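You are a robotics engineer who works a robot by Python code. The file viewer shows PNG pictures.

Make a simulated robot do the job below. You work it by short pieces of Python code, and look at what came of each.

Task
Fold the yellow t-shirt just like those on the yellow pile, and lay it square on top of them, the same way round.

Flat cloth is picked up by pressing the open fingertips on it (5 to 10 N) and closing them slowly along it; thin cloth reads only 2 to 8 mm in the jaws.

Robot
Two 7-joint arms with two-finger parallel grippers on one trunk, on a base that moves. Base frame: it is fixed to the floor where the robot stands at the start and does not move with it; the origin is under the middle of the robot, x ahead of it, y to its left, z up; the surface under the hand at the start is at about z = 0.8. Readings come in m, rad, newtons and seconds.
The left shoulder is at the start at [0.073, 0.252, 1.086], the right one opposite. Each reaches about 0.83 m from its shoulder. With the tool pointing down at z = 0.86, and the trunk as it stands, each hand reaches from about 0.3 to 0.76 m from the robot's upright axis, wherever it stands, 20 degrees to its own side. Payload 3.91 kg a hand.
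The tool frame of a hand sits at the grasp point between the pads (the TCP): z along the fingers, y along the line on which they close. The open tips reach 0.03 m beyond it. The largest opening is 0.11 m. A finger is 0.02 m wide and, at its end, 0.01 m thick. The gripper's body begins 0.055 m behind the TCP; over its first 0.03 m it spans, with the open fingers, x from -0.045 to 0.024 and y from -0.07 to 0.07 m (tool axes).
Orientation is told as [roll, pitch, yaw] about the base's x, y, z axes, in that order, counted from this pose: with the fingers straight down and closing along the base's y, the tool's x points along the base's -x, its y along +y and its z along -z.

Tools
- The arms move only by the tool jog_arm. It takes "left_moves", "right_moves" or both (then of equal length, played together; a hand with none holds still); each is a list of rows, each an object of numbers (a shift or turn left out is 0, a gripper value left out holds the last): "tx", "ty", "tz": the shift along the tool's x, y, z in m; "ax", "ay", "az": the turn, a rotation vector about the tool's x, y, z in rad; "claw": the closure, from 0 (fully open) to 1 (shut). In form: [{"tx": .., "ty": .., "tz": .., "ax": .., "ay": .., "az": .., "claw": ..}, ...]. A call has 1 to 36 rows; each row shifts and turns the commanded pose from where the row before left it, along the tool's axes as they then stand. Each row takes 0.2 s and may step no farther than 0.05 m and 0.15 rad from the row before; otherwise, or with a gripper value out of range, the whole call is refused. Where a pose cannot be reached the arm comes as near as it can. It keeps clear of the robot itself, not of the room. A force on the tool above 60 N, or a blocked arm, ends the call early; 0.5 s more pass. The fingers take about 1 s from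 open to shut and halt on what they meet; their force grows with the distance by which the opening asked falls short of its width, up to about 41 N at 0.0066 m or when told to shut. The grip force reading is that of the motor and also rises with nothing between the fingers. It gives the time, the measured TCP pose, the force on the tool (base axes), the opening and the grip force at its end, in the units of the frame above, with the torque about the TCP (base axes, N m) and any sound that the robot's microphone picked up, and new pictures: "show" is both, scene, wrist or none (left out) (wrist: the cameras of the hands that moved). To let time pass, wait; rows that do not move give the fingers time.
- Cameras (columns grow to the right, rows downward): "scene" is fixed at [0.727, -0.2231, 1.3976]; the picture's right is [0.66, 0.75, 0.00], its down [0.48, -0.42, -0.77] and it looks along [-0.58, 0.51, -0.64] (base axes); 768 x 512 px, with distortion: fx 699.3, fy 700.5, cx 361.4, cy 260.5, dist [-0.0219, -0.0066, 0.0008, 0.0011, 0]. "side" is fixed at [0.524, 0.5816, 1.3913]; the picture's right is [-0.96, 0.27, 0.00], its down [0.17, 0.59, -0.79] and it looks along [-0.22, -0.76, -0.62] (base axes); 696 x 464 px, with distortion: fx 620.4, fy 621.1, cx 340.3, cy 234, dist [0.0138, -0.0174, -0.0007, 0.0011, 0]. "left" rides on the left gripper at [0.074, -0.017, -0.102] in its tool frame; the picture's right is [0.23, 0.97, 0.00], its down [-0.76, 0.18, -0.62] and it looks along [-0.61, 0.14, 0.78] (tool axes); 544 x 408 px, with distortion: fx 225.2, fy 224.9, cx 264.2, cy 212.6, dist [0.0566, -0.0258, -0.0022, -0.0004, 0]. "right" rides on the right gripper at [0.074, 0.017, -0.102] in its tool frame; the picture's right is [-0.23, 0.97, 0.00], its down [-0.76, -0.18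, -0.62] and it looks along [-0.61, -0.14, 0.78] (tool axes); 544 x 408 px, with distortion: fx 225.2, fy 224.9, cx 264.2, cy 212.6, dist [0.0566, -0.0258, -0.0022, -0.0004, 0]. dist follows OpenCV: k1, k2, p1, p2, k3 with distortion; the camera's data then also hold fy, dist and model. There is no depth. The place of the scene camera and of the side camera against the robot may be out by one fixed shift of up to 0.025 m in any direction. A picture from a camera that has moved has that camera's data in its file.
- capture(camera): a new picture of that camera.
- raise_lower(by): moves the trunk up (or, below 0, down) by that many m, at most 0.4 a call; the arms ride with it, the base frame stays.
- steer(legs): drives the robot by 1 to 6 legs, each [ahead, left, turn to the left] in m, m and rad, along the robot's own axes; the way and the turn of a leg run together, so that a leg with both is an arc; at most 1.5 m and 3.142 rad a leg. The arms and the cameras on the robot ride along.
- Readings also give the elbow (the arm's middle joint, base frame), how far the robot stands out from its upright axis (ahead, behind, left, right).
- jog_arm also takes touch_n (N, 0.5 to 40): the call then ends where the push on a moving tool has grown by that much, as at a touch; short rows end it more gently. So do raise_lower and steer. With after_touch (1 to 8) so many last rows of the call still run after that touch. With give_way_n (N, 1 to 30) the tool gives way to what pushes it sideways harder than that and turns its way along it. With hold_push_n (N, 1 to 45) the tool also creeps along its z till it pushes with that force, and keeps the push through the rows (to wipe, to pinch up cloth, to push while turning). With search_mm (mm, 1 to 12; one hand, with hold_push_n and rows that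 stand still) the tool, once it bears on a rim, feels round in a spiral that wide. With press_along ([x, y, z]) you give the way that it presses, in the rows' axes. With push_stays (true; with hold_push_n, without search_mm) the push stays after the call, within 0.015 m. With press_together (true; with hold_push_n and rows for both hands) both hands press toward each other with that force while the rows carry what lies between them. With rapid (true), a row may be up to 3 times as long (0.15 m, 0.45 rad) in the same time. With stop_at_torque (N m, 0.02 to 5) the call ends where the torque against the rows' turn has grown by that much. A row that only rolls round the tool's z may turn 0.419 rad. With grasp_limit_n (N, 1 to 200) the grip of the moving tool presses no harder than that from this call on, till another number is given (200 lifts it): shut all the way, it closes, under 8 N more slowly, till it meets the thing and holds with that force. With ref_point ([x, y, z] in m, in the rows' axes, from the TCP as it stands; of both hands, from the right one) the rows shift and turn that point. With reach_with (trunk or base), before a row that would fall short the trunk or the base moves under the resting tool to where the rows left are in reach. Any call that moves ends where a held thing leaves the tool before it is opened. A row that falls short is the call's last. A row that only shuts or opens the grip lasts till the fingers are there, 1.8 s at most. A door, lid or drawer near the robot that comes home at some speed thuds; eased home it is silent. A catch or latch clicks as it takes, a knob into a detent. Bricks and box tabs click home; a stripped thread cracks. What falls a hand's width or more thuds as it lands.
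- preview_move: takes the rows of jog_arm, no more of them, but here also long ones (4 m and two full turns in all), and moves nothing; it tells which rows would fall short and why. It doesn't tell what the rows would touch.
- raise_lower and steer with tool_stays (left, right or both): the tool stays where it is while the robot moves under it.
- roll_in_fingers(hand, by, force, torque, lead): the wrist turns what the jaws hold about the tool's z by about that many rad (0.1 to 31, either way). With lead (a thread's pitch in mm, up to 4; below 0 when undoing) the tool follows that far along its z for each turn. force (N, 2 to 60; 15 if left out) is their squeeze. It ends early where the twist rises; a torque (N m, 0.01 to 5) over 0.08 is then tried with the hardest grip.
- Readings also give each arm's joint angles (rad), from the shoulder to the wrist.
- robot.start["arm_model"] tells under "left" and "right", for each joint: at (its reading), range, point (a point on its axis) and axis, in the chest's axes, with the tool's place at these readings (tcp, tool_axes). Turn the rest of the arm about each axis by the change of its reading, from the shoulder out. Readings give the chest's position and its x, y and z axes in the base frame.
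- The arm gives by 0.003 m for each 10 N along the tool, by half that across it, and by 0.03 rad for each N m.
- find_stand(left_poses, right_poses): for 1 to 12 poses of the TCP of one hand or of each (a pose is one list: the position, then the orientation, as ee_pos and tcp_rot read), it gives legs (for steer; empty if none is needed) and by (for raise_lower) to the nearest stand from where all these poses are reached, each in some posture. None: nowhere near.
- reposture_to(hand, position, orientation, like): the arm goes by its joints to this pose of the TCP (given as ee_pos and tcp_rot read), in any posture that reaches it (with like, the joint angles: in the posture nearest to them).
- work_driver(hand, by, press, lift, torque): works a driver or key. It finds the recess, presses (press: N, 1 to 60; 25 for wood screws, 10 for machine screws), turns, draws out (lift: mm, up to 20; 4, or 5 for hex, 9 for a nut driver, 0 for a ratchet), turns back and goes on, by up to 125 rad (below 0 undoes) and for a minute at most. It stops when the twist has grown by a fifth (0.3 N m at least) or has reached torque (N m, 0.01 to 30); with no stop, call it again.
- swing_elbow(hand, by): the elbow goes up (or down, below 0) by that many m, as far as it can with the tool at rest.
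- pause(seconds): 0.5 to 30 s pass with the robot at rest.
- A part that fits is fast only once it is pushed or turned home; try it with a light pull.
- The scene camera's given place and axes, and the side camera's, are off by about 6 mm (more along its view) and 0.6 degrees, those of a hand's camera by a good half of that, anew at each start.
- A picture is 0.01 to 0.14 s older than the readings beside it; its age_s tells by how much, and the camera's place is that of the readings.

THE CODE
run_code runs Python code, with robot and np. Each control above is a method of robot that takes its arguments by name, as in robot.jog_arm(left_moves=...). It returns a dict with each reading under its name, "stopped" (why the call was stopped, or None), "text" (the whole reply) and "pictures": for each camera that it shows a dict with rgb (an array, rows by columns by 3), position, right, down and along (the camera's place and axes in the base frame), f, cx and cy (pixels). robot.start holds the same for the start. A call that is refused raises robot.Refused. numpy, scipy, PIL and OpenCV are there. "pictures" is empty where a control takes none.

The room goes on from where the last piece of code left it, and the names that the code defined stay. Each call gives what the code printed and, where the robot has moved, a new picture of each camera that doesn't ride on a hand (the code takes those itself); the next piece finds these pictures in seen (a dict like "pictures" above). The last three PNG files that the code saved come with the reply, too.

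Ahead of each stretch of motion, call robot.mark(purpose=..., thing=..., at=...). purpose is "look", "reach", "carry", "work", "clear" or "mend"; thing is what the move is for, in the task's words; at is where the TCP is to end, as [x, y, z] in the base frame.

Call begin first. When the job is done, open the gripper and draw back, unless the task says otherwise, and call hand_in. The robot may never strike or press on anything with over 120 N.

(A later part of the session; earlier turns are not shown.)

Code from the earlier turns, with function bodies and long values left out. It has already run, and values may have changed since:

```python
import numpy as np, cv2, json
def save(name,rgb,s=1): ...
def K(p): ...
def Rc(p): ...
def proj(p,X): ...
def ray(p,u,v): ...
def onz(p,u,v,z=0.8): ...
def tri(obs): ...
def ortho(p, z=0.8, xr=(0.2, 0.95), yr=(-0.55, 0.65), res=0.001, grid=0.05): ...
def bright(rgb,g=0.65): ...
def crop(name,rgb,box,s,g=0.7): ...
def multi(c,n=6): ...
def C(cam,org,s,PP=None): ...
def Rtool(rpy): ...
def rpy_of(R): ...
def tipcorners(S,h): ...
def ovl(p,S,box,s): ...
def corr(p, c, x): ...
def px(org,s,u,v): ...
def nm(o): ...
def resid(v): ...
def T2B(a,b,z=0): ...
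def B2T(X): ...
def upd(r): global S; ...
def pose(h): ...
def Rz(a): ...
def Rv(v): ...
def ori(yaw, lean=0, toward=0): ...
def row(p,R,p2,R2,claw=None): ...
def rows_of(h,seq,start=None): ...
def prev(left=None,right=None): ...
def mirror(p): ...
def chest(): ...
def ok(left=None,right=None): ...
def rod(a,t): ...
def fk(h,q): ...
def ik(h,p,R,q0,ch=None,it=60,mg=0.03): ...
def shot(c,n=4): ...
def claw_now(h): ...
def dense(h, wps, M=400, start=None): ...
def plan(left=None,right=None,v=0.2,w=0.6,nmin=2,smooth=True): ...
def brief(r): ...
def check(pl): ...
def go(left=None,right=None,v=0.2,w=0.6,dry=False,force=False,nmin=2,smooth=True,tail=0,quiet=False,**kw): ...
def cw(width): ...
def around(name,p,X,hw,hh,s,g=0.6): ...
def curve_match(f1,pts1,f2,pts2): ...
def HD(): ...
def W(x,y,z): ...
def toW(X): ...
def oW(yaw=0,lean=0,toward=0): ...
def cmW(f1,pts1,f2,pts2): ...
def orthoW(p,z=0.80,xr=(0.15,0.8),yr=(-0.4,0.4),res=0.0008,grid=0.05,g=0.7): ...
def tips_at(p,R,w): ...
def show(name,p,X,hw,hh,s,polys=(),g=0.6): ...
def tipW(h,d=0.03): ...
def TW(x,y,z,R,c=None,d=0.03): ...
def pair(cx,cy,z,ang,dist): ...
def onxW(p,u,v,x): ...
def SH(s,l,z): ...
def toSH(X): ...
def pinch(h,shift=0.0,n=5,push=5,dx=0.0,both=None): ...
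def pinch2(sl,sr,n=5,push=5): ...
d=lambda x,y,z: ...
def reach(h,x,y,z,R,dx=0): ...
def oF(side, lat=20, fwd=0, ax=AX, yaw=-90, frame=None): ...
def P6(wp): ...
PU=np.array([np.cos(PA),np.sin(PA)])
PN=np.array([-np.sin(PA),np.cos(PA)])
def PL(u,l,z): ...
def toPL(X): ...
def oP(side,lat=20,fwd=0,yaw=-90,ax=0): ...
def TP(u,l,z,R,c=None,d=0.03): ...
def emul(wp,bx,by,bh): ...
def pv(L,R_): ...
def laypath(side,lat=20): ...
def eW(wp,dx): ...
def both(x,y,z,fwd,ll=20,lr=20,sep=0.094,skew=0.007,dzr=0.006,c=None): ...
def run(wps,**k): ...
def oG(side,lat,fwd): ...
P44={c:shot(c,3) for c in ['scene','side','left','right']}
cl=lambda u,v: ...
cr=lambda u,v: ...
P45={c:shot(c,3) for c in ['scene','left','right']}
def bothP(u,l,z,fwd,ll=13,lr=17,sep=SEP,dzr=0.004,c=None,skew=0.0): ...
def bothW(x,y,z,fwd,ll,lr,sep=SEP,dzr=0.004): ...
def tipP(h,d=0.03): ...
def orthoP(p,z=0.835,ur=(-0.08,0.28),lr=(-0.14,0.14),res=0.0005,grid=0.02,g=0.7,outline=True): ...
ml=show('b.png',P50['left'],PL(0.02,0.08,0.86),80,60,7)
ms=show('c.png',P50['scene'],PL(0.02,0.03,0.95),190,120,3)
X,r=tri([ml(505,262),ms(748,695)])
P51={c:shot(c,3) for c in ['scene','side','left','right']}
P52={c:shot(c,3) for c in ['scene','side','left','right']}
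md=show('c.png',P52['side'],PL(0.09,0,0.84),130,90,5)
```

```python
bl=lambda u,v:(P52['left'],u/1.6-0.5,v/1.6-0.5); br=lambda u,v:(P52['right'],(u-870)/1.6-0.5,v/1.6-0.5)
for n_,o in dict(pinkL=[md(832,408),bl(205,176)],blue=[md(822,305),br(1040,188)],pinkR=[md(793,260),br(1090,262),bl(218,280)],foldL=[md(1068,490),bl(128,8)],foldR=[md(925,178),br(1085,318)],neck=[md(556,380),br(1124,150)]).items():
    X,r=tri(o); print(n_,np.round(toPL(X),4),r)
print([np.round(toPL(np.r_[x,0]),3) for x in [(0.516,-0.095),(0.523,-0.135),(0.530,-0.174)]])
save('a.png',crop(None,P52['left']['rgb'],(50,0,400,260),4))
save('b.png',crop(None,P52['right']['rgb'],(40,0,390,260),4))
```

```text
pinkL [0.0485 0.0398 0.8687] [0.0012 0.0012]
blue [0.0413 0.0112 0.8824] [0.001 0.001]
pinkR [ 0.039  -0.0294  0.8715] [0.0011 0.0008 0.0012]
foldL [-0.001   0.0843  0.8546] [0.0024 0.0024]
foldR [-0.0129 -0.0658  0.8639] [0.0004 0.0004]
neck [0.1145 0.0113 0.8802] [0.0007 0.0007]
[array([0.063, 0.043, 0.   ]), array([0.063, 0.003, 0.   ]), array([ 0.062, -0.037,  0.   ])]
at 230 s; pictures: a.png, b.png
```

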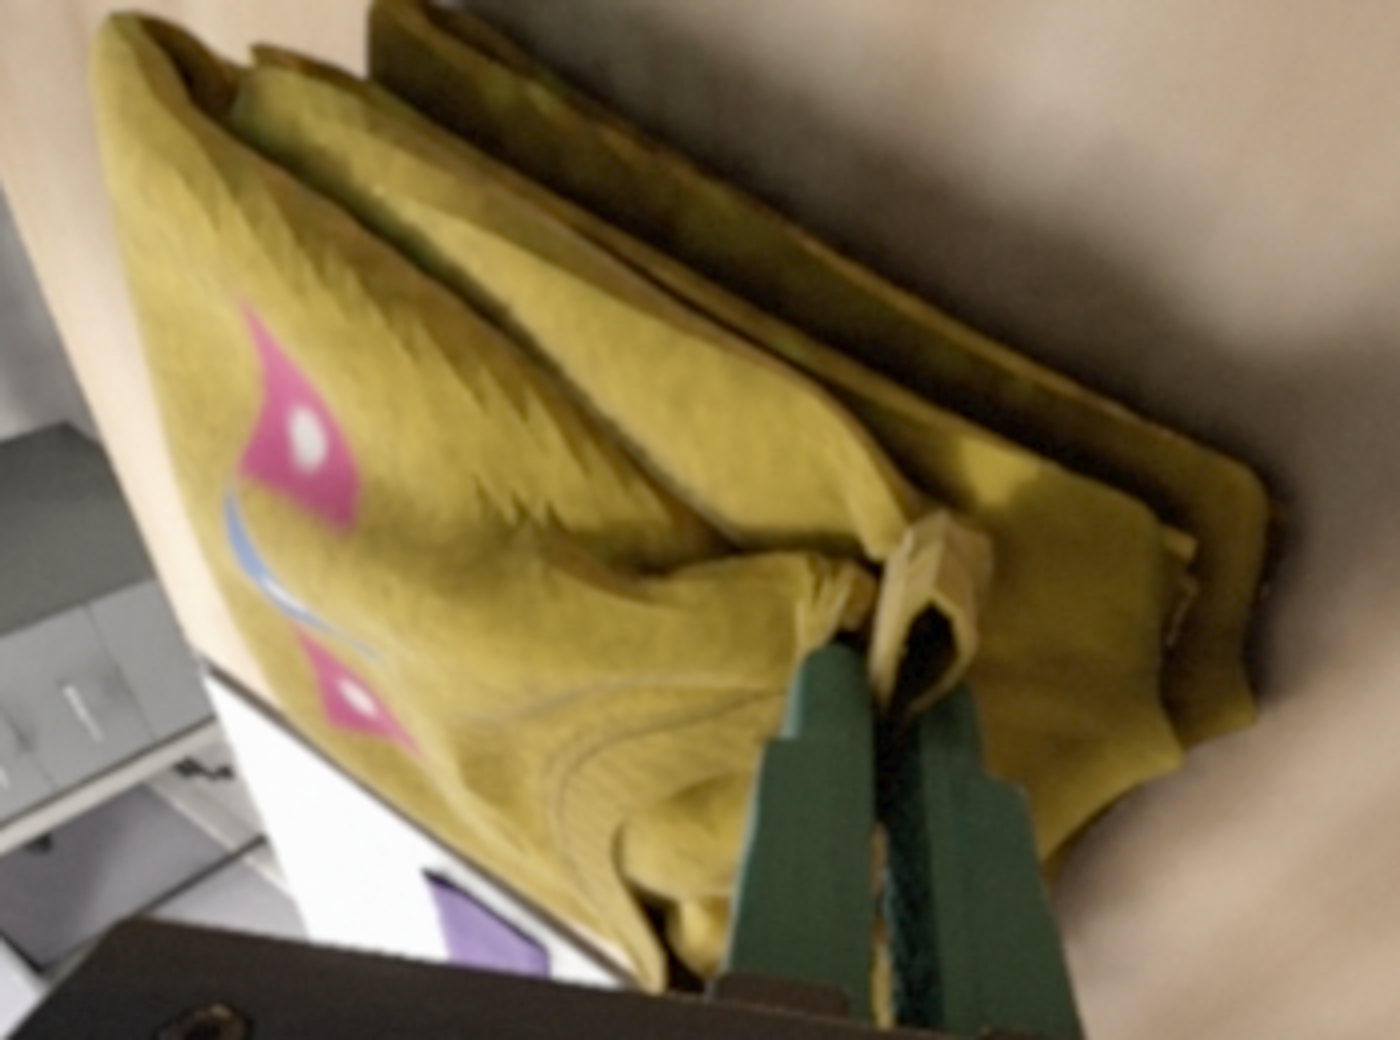

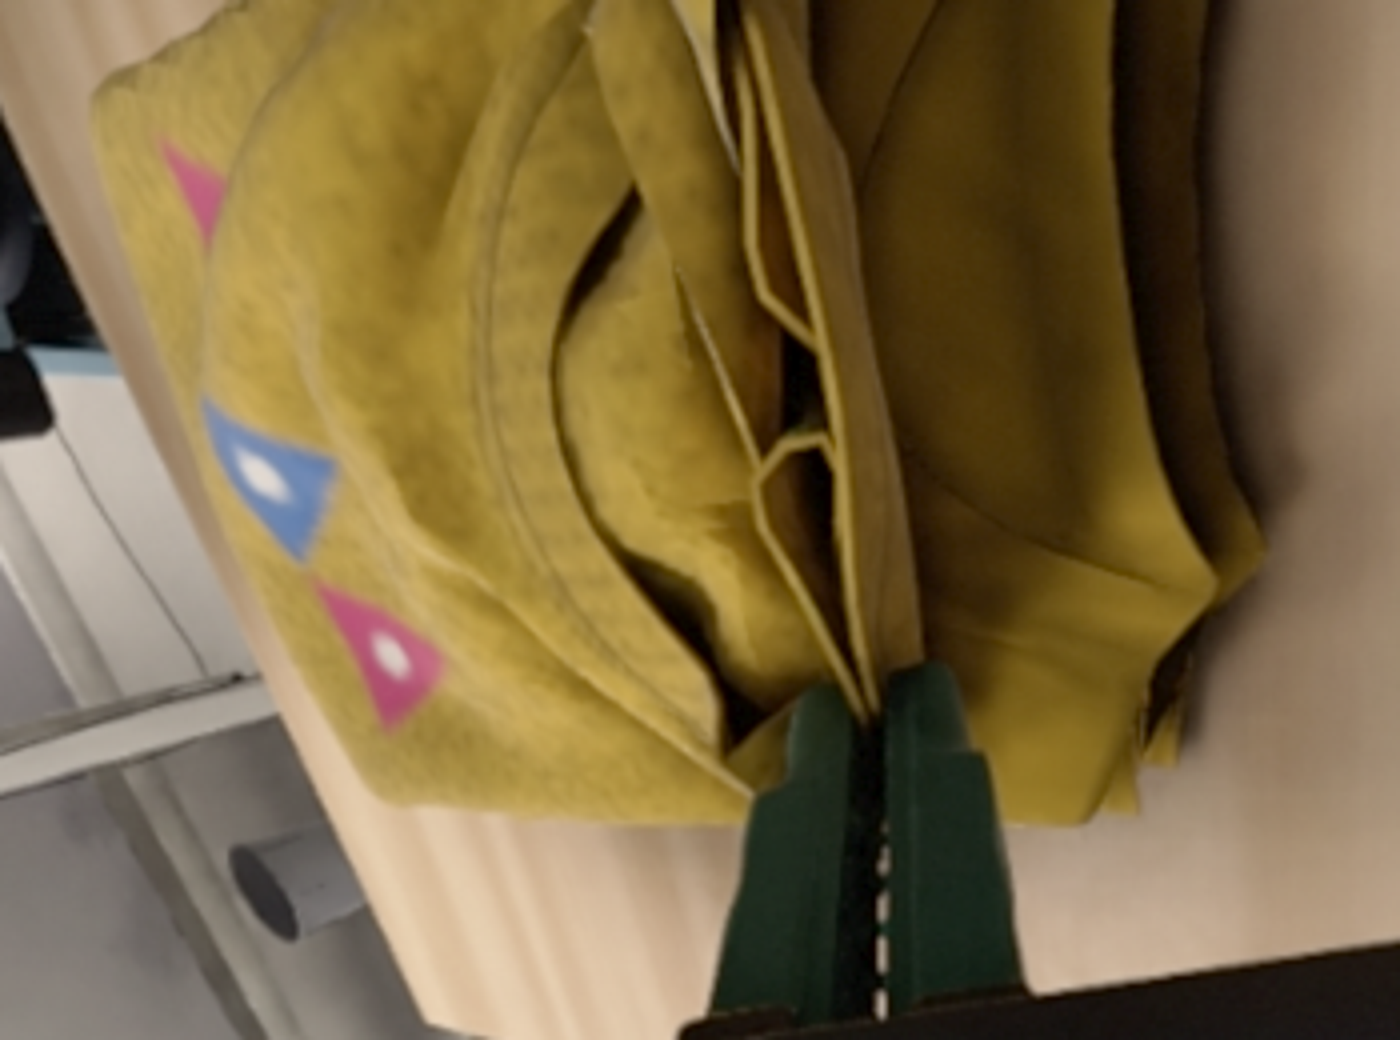

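```python
run([bothP(0.186,-0.003,0.855,-29,skew=-0.005)],v=0.025,w=0.3)
print(tipP('left'),tipP('right'))
P53={c:shot(c,3) for c in ['scene','side','left','right']}
save('b.png',np.hstack([bright(P53['left']['rgb'],0.6),bright(P53['right']['rgb'],0.6)]),1.6)
save('a.png',np.hstack([orthoP(P53['left'],0.845),orthoP(P53['right'],0.868),orthoP(P53['side'],0.868)]))
md=show('c.png',P53['side'],PL(0.09,0,0.84),130,90,5)
```

```text
t 231.4 stopped: None
left p [0.6454, -0.056, 0.8818] rpy [-30.  -11.6 -73. ] F [-1.9, 0.4, 3.1] w 0.0053 gf 40.6 q [1.908, 0.017, -1.309, 0.88, 1.813, -1.637, -0.365]
right p [0.6722, -0.1769, 0.8842] rpy [-30.4  14.5 -87.7] F [-1.6, 0.5, 1.8] w 0.0041 gf 40.6 q [2.046, 0.201, -1.618, 0.63, -1.173, 1.934, -1.295]
left joints allow a turn about the tool's z of [2.618, -3.491]
right joints allow a turn about the tool's z of [4.363, -1.745]
[0.183  0.0511 0.8564] [ 0.1875 -0.0572  0.8592]
at 231 s; pictures: scene, side, b.png, a.png, c.png
```

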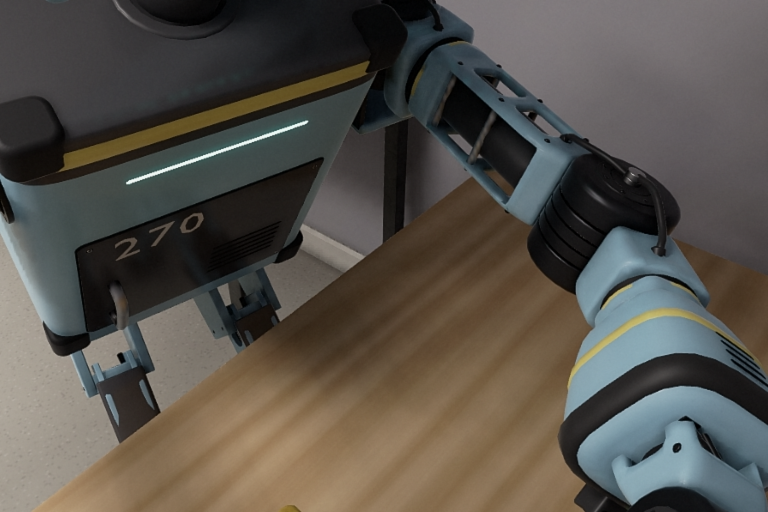

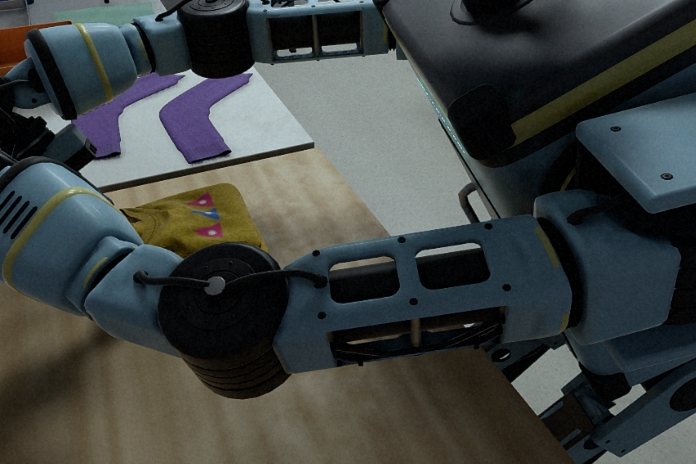

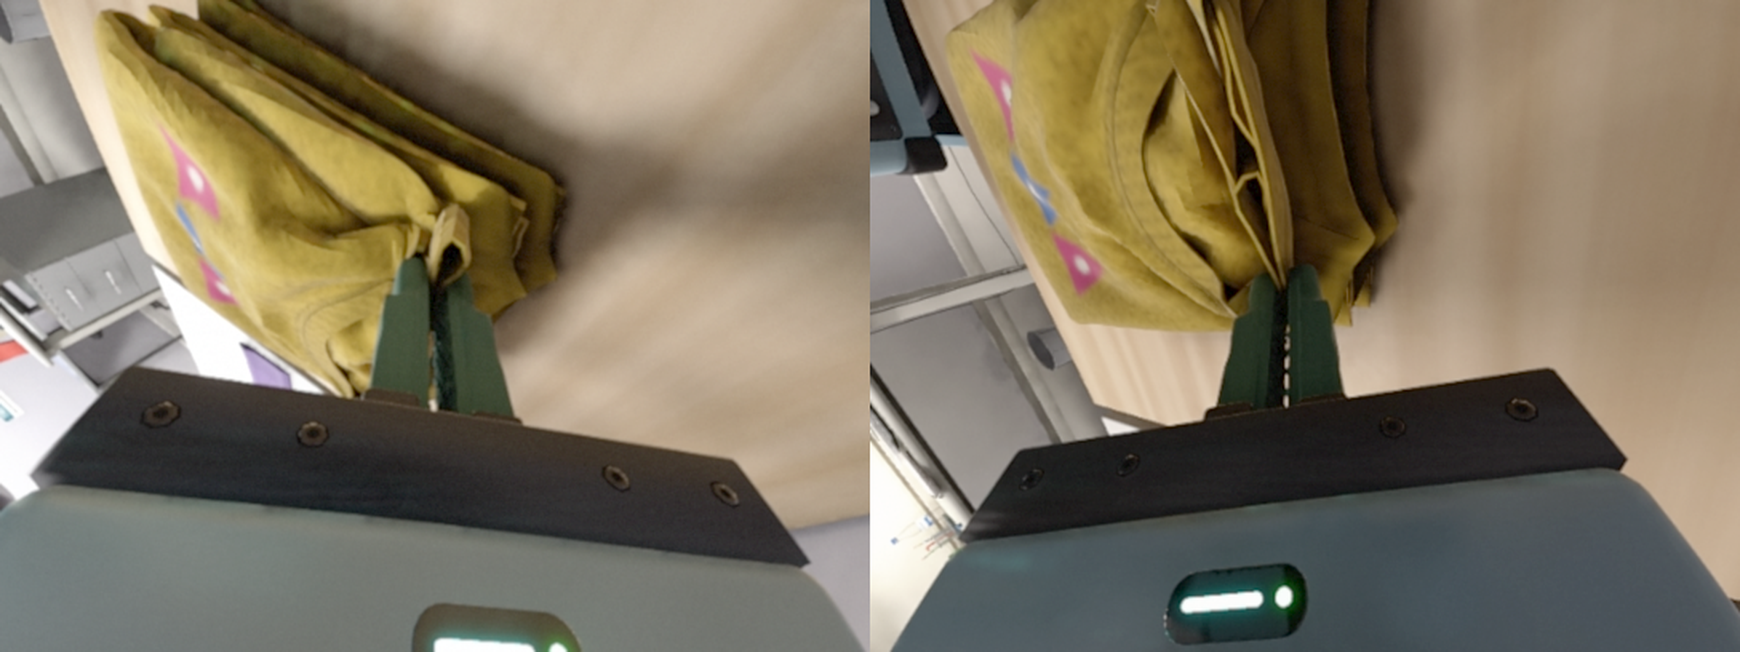

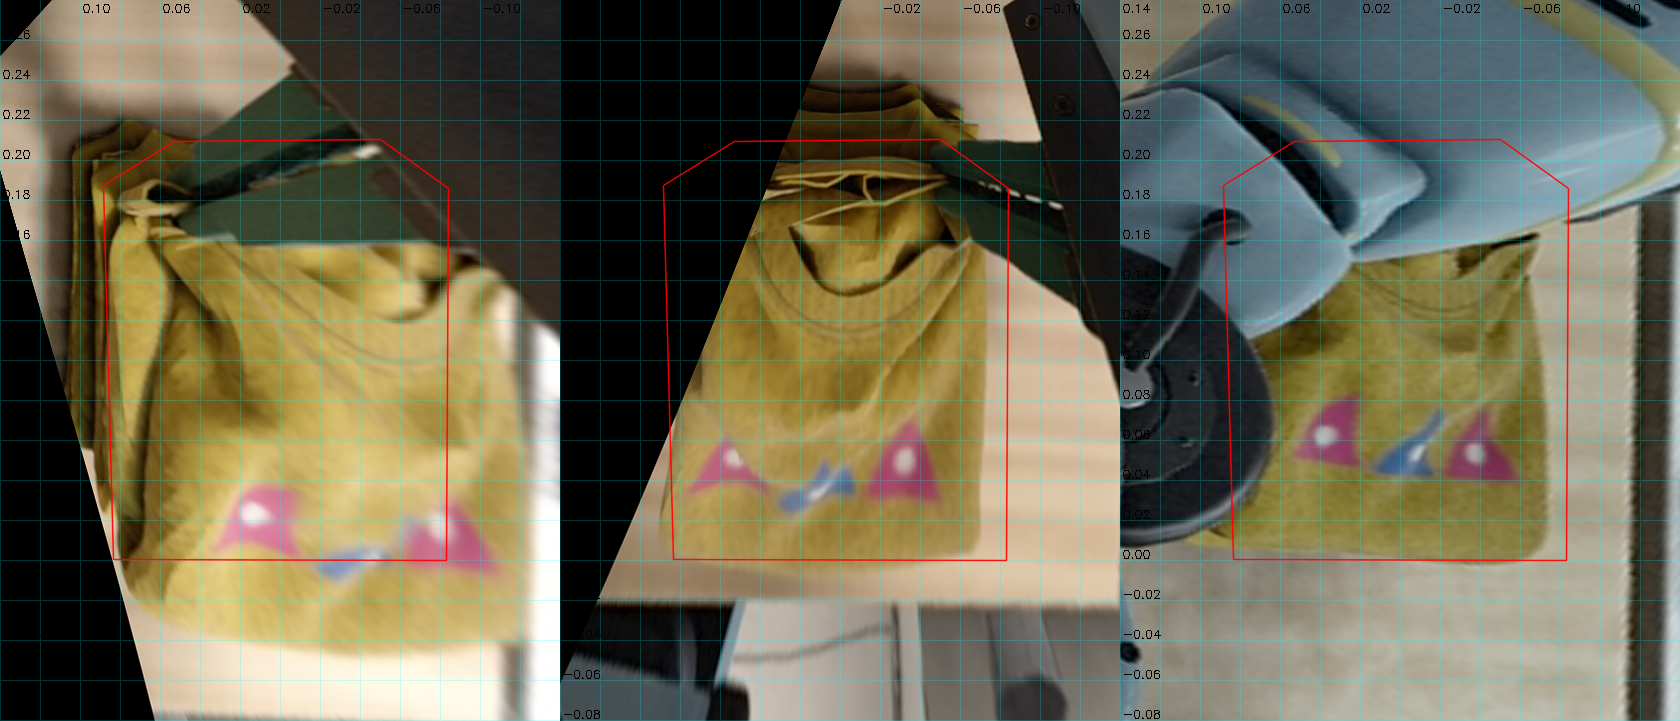

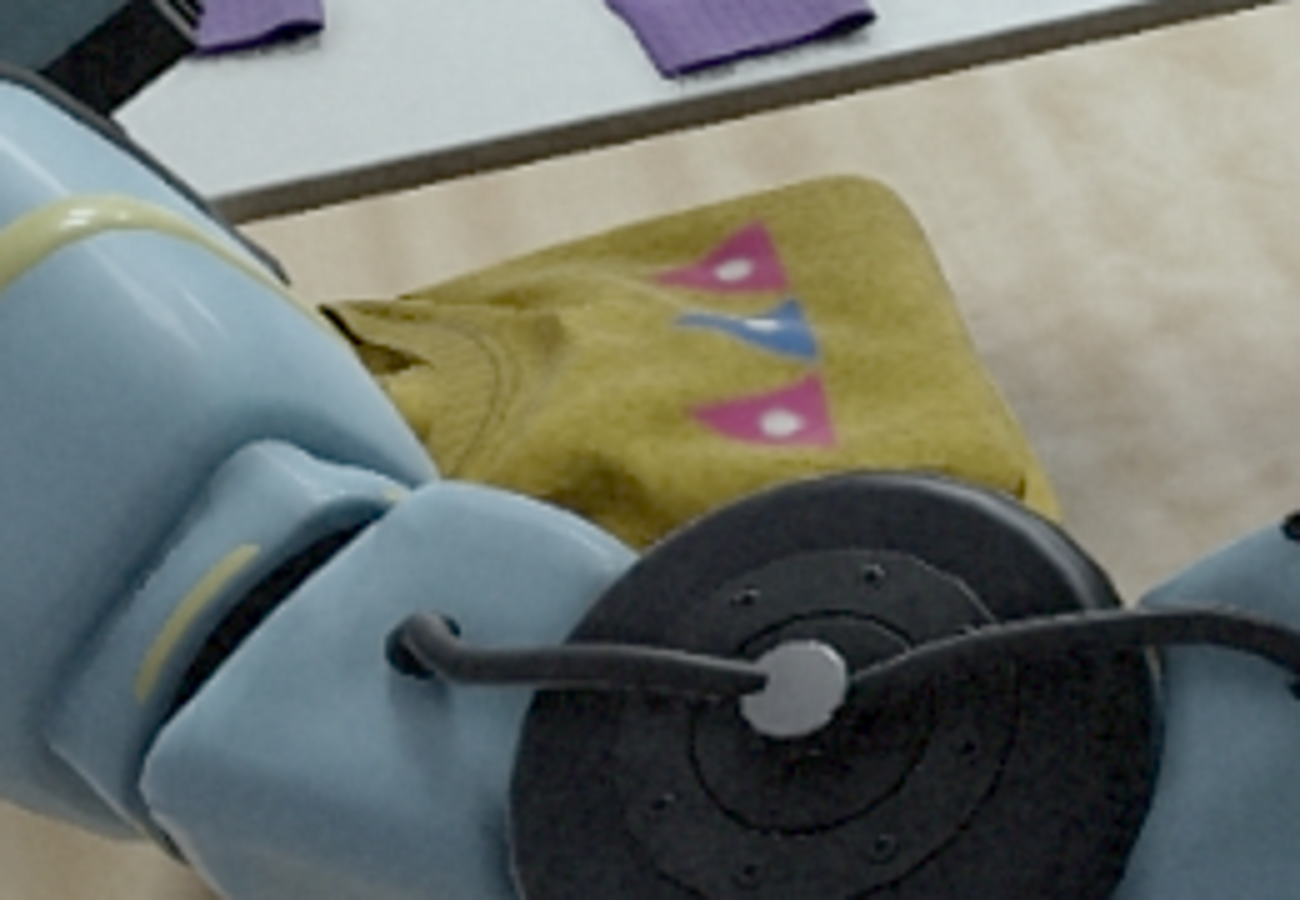

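```python
robot.mark(purpose='clear',thing='folded yellow t-shirt',at=[float(x) for x in bothP(0.15,0,0.96,-5)[0][0]])
run([bothP(0.189,-0.003,0.861,-26,skew=-0.005,c=cw(0.013)),bothP(0.199,-0.003,0.868,-18,skew=-0.005,c=cw(0.032)),bothP(0.207,-0.003,0.89,-10,skew=-0.003,c=cw(0.045))],v=0.05,w=0.35,quiet=True)
run([bothP(0.195,-0.003,0.925,-6,sep=0.115),bothP(0.14,-0.003,0.96,-2,sep=0.13,ll=10,lr=12)],v=0.12,w=0.4)
print(tipP('left'),tipP('right'))
P54={c:shot(c,4) for c in ['scene','side','left','right']}
save('b.png',np.hstack([bright(P54['left']['rgb'],0.6),bright(P54['right']['rgb'],0.6)]),1.6)
save('a.png',np.hstack([orthoP(P54['left'],0.86),orthoP(P54['right'],0.86),orthoP(P54['side'],0.86)]))
```

```text
t 235.7 stopped: None
left p [0.5883, -0.0568, 0.9895] rpy [ -2.  -10.  -79.4] F [0.0, 0.3, 0.1] w 0.0445 gf 0.1 q [2.169, 0.145, -1.389, 1.503, 1.642, -1.59, 0.082]
right p [0.6142, -0.1954, 0.9934] rpy [ -2.   12.1 -80.4] F [-0.1, 0.5, -0.2] w 0.0451 gf 0.0 q [2.257, 0.7, -1.52, 1.59, -1.26, 1.616, -0.922]
left joints allow a turn about the tool's z of [2.967, -2.967]
right joints allow a turn about the tool's z of [4.363, -2.094]
[0.1399 0.0624 0.96  ] [ 0.1402 -0.0671  0.9641]
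at 236 s; pictures: scene, side, b.png, a.png
```

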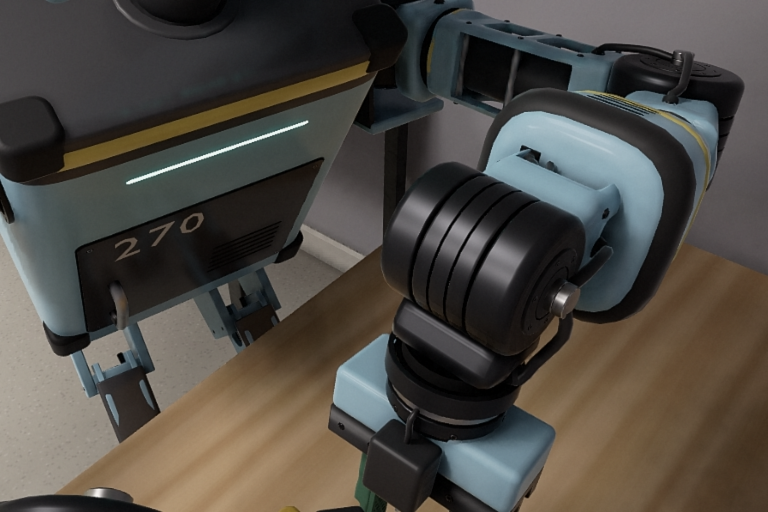

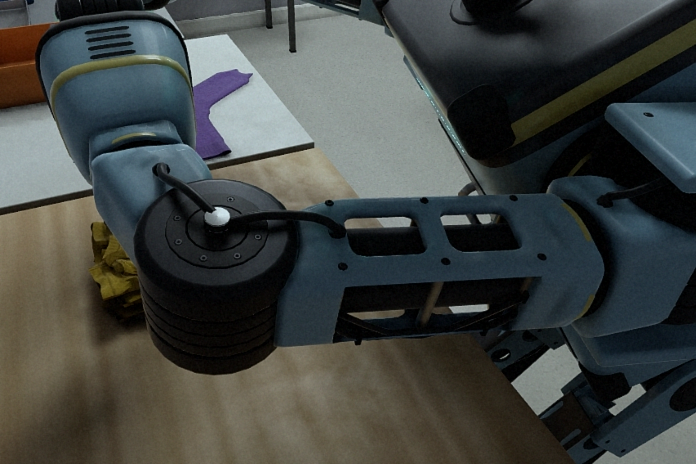

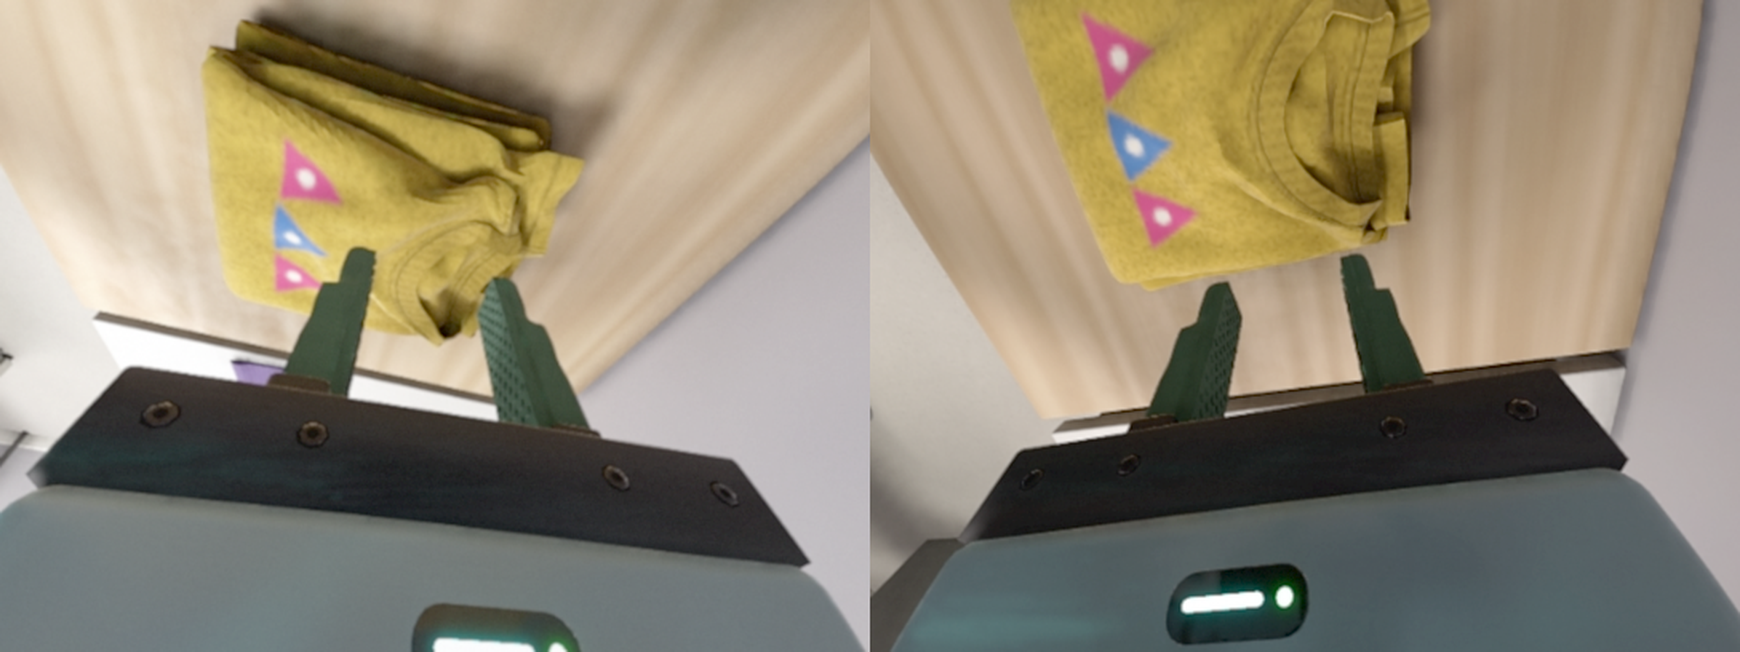

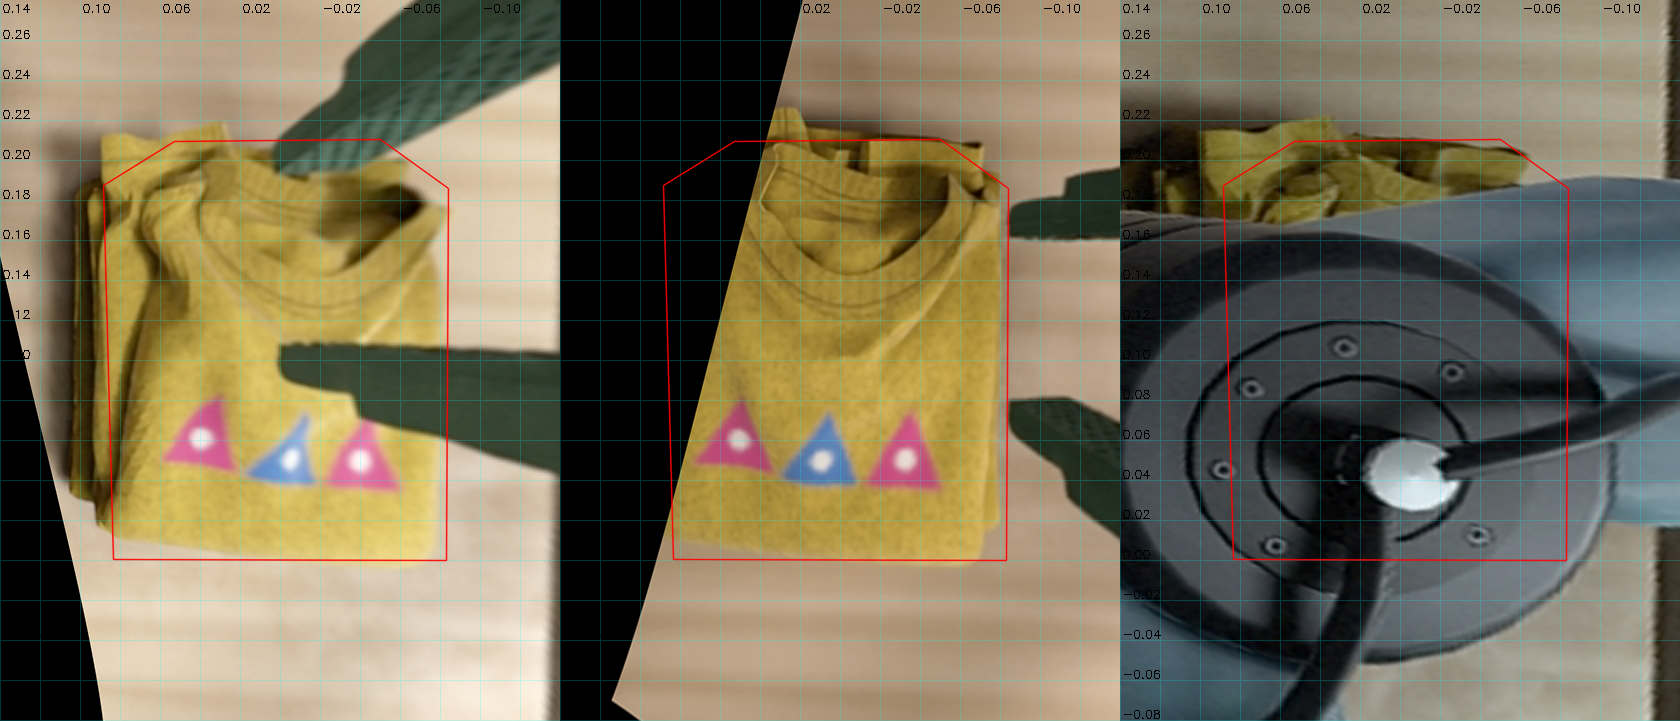

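```python
ml=show('a.png',P54['left'],PL(0.12,0.02,0.86),140,110,5)
mr=show('b.png',P54['right'],PL(0.12,-0.01,0.86),150,100,5)
md=show('c.png',P54['side'],PL(0.18,0.0,0.85),60,65,8)
```

```text
at 236 s; pictures: a.png, b.png, c.png
```

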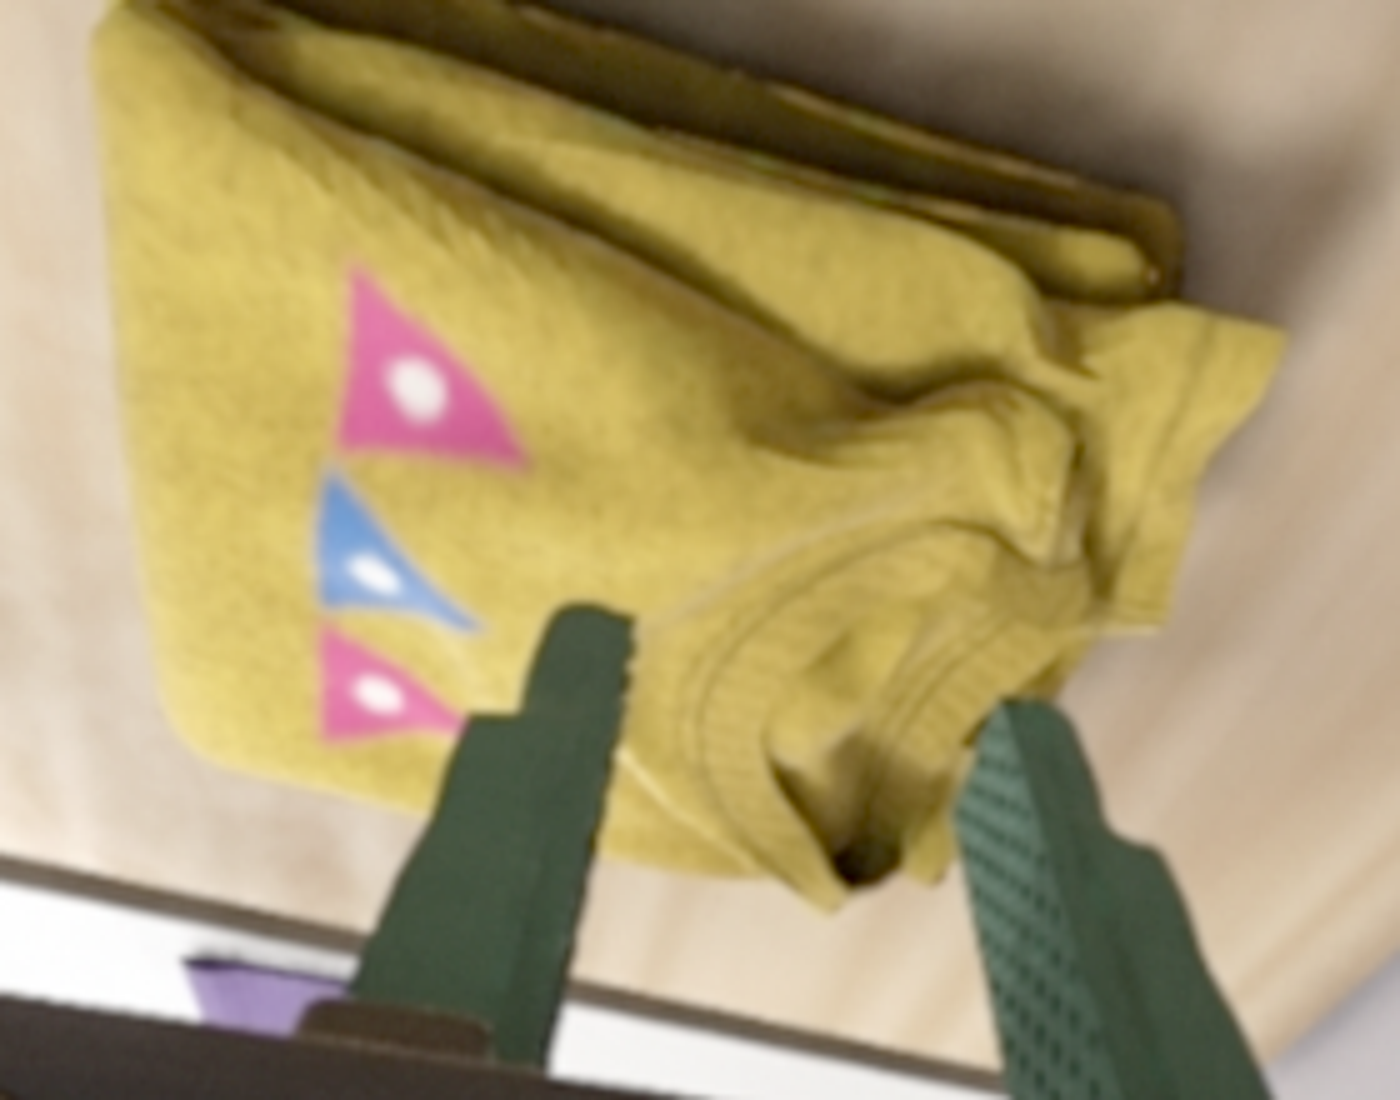

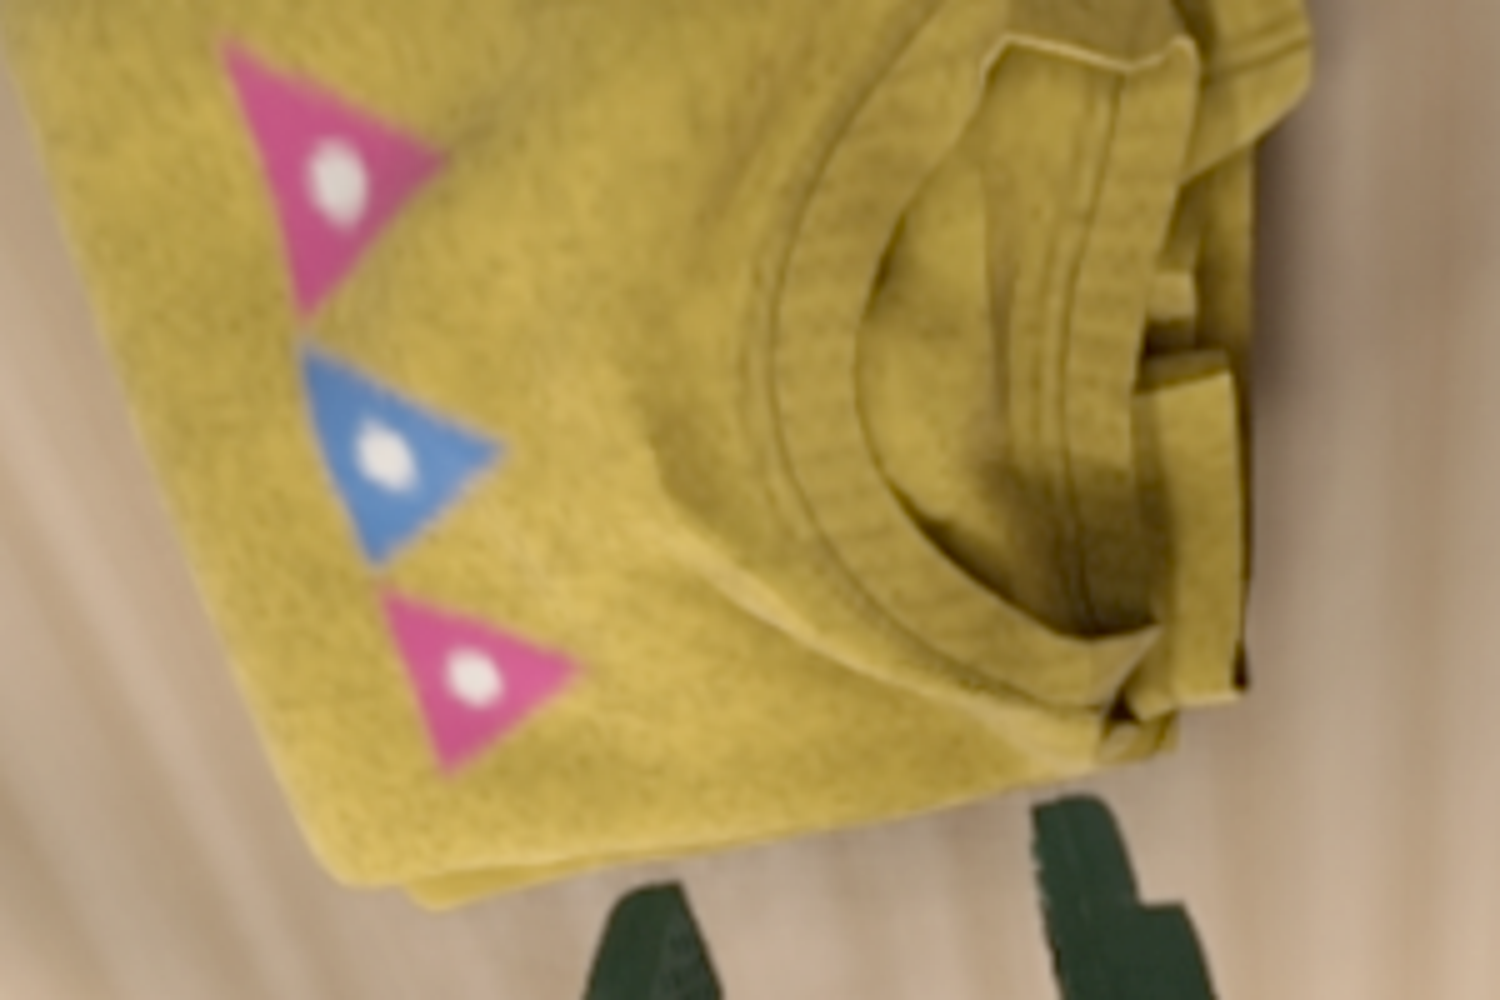

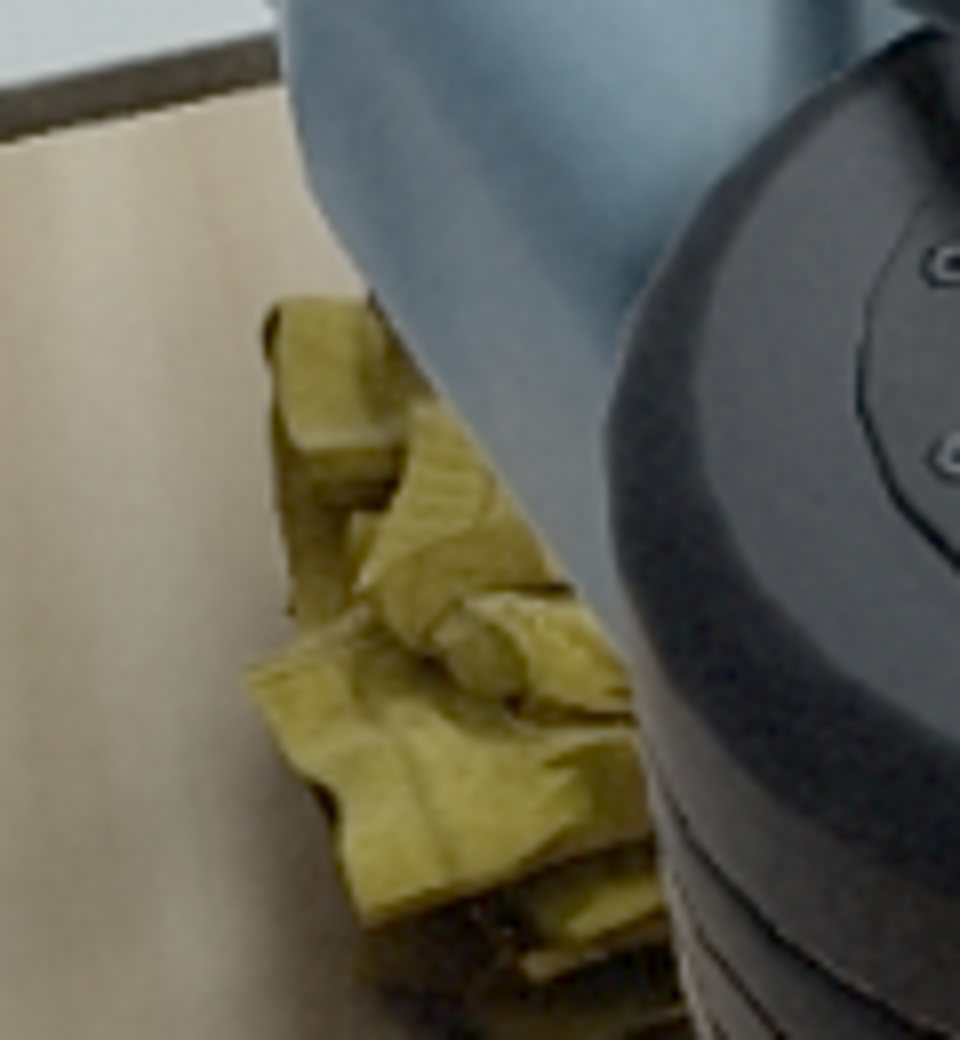

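```python
for n_,o in dict(pinkL=[ml(415,388),mr(338,182)],blue=[ml(375,572),mr(385,457)],pinkR=[ml(378,692),mr(474,678)],bluetip=[ml(485,630),mr(508,450)],pinkLtip=[ml(528,465),mr(450,158)],
  neckseam=[ml(700,740),mr(776,390)],neckedge=[ml(768,735),mr(856,390)],collarR=[ml(835,910),mr(1160,630)],collarR2=[ml(835,910),mr(1095,765)],collarL=[ml(1090,575),mr(1190,45),md(365,585)],collarL2=[ml(1090,575),mr(1190,45)],collarL3=[mr(1190,45),md(365,585)],
  hemR=[ml(938,882),mr(1240,692),md(275,305)],hemRin=[mr(1232,372),md(292,445)],hemLin=[ml(1163,628),mr(1310,80),md(247,675)],hemL=[ml(1285,332),md(365,920)],shoulderL=[ml(1010,385),md(520,700)],shL2=[ml(1075,440),md(465,600)],foldR=[ml(195,755),mr(345,880)]).items():
    X,r=tri(o); print(n_,np.round(toPL(X),4),r)
```

```text
pinkL [0.065 0.047 0.873] [0.0007 0.0007]
blue [0.0565 0.0076 0.8758] [0.0004 0.0004]
pinkR [ 0.0528 -0.0323  0.8669] [0.0008 0.0008]
bluetip [0.0804 0.0031 0.8797] [0.001 0.001]
pinkLtip [0.0877 0.0429 0.8813] [0.001 0.001]
neckseam [ 0.1303 -0.0009  0.8931] [0.003 0.003]
neckedge [ 0.1434 -0.0031  0.8844] [0.0019 0.0019]
collarR [ 0.1798 -0.0524  0.8861] [0.0101 0.0101]
collarR2 [ 0.1757 -0.0778  0.8634] [0.0007 0.0007]
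collarL [0.2025 0.0331 0.8643] [0.0067 0.0049 0.0043]
collarL2 [0.2058 0.033  0.8517] [0.0034 0.0034]
collarL3 [0.2039 0.0306 0.8682] [0.0025 0.0025]
hemR [ 0.2046 -0.0712  0.8532] [0.0026 0.0038 0.0022]
hemRin [ 0.2078 -0.0145  0.8656] [0.0016 0.0016]
hemLin [0.2244 0.0243 0.852 ] [0.0012 0.0035 0.0024]
hemL [0.2151 0.0865 0.8491] [0.0006 0.0006]
shoulderL [0.1769 0.0672 0.862 ] [0.0084 0.0084]
shL2 [0.1831 0.072  0.8876] [0.0063 0.0063]
foldR [ 0.0061 -0.0669  0.8672] [0.0004 0.0004]
at 236 s; pictures: none, as the robot has not moved
```

```python
robot.mark(purpose='work',thing='folded yellow t-shirt',at=[float(x) for x in TP(0.095,0.045,0.857,oP('left',15,0))[0]])
def press_spread(dl,dr,du=0.0,n0=3,n1=4,push=3):
    rows={}
    for h,d in(('left',dl),('right',dr)):
        R=pose(h)[1]; t=R.T@np.r_[PN*d+PU*du,0]/n1
        rows[h+'_moves']=[{}]*n0+[dict(tx=float(t[0]),ty=float(t[1]),tz=float(t[2]))]*n1
    r=upd(robot.jog_arm(**rows,hold_push_n=push)); brief(r); print(tipP('left'),tipP('right')); return r
run([bothP(0.097,0.004,0.905,0,ll=15,lr=25,sep=0.074,c=cw(0.042),dzr=0.005),bothP(0.095,0.004,0.863,0,ll=15,lr=25,sep=0.07,dzr=0.005)],v=0.09,w=0.4)
print(tipP('left'),tipP('right'))
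r=press_spread(0.006,-0.008)
P55={c:shot(c,2) for c in ['left','right']}
save('b.png',np.hstack([bright(P55['left']['rgb'],0.6),bright(P55['right']['rgb'],0.6)]),1.6)
```

```text
t 237.8 stopped: None
left p [0.5474, -0.0869, 0.8921] rpy [  0.1 -14.7 -79.3] F [-0.1, 0.3, 0.4] w 0.0423 gf 0.1 q [2.021, 0.133, -1.51, 1.674, 1.426, -1.381, 0.257]
right p [0.5631, -0.1753, 0.8947] rpy [  0.2  24.9 -79.2] F [-0.1, 0.9, 0.5] w 0.0423 gf 0.2 q [2.032, 0.867, -1.532, 1.845, -1.281, 1.293, -0.93]
left joints allow a turn about the tool's z of [3.142, -2.793]
right joints allow a turn about the tool's z of [4.014, -2.094]
[0.0954 0.0379 0.8631] [ 0.0947 -0.0316  0.8675]
t 239.6 stopped: None
left p [0.5461, -0.0822, 0.8862] rpy [  0.1 -14.7 -79.3] F [-0.1, -0.2, 0.9] w 0.0423 gf 0.0 q [2.011, 0.148, -1.517, 1.691, 1.414, -1.374, 0.26]
right p [0.5638, -0.1791, 0.8893] rpy [  0.2  24.9 -79.2] F [-0.5, 1.4, 2.0] w 0.0423 gf 0.0 q [2.019, 0.874, -1.534, 1.84, -1.285, 1.288, -0.946]
left joints allow a turn about the tool's z of [3.142, -2.793]
right joints allow a turn about the tool's z of [4.014, -2.094]
[0.095  0.0427 0.8572] [ 0.0947 -0.0355  0.8621]
at 240 s; pictures: scene, side, b.png
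```

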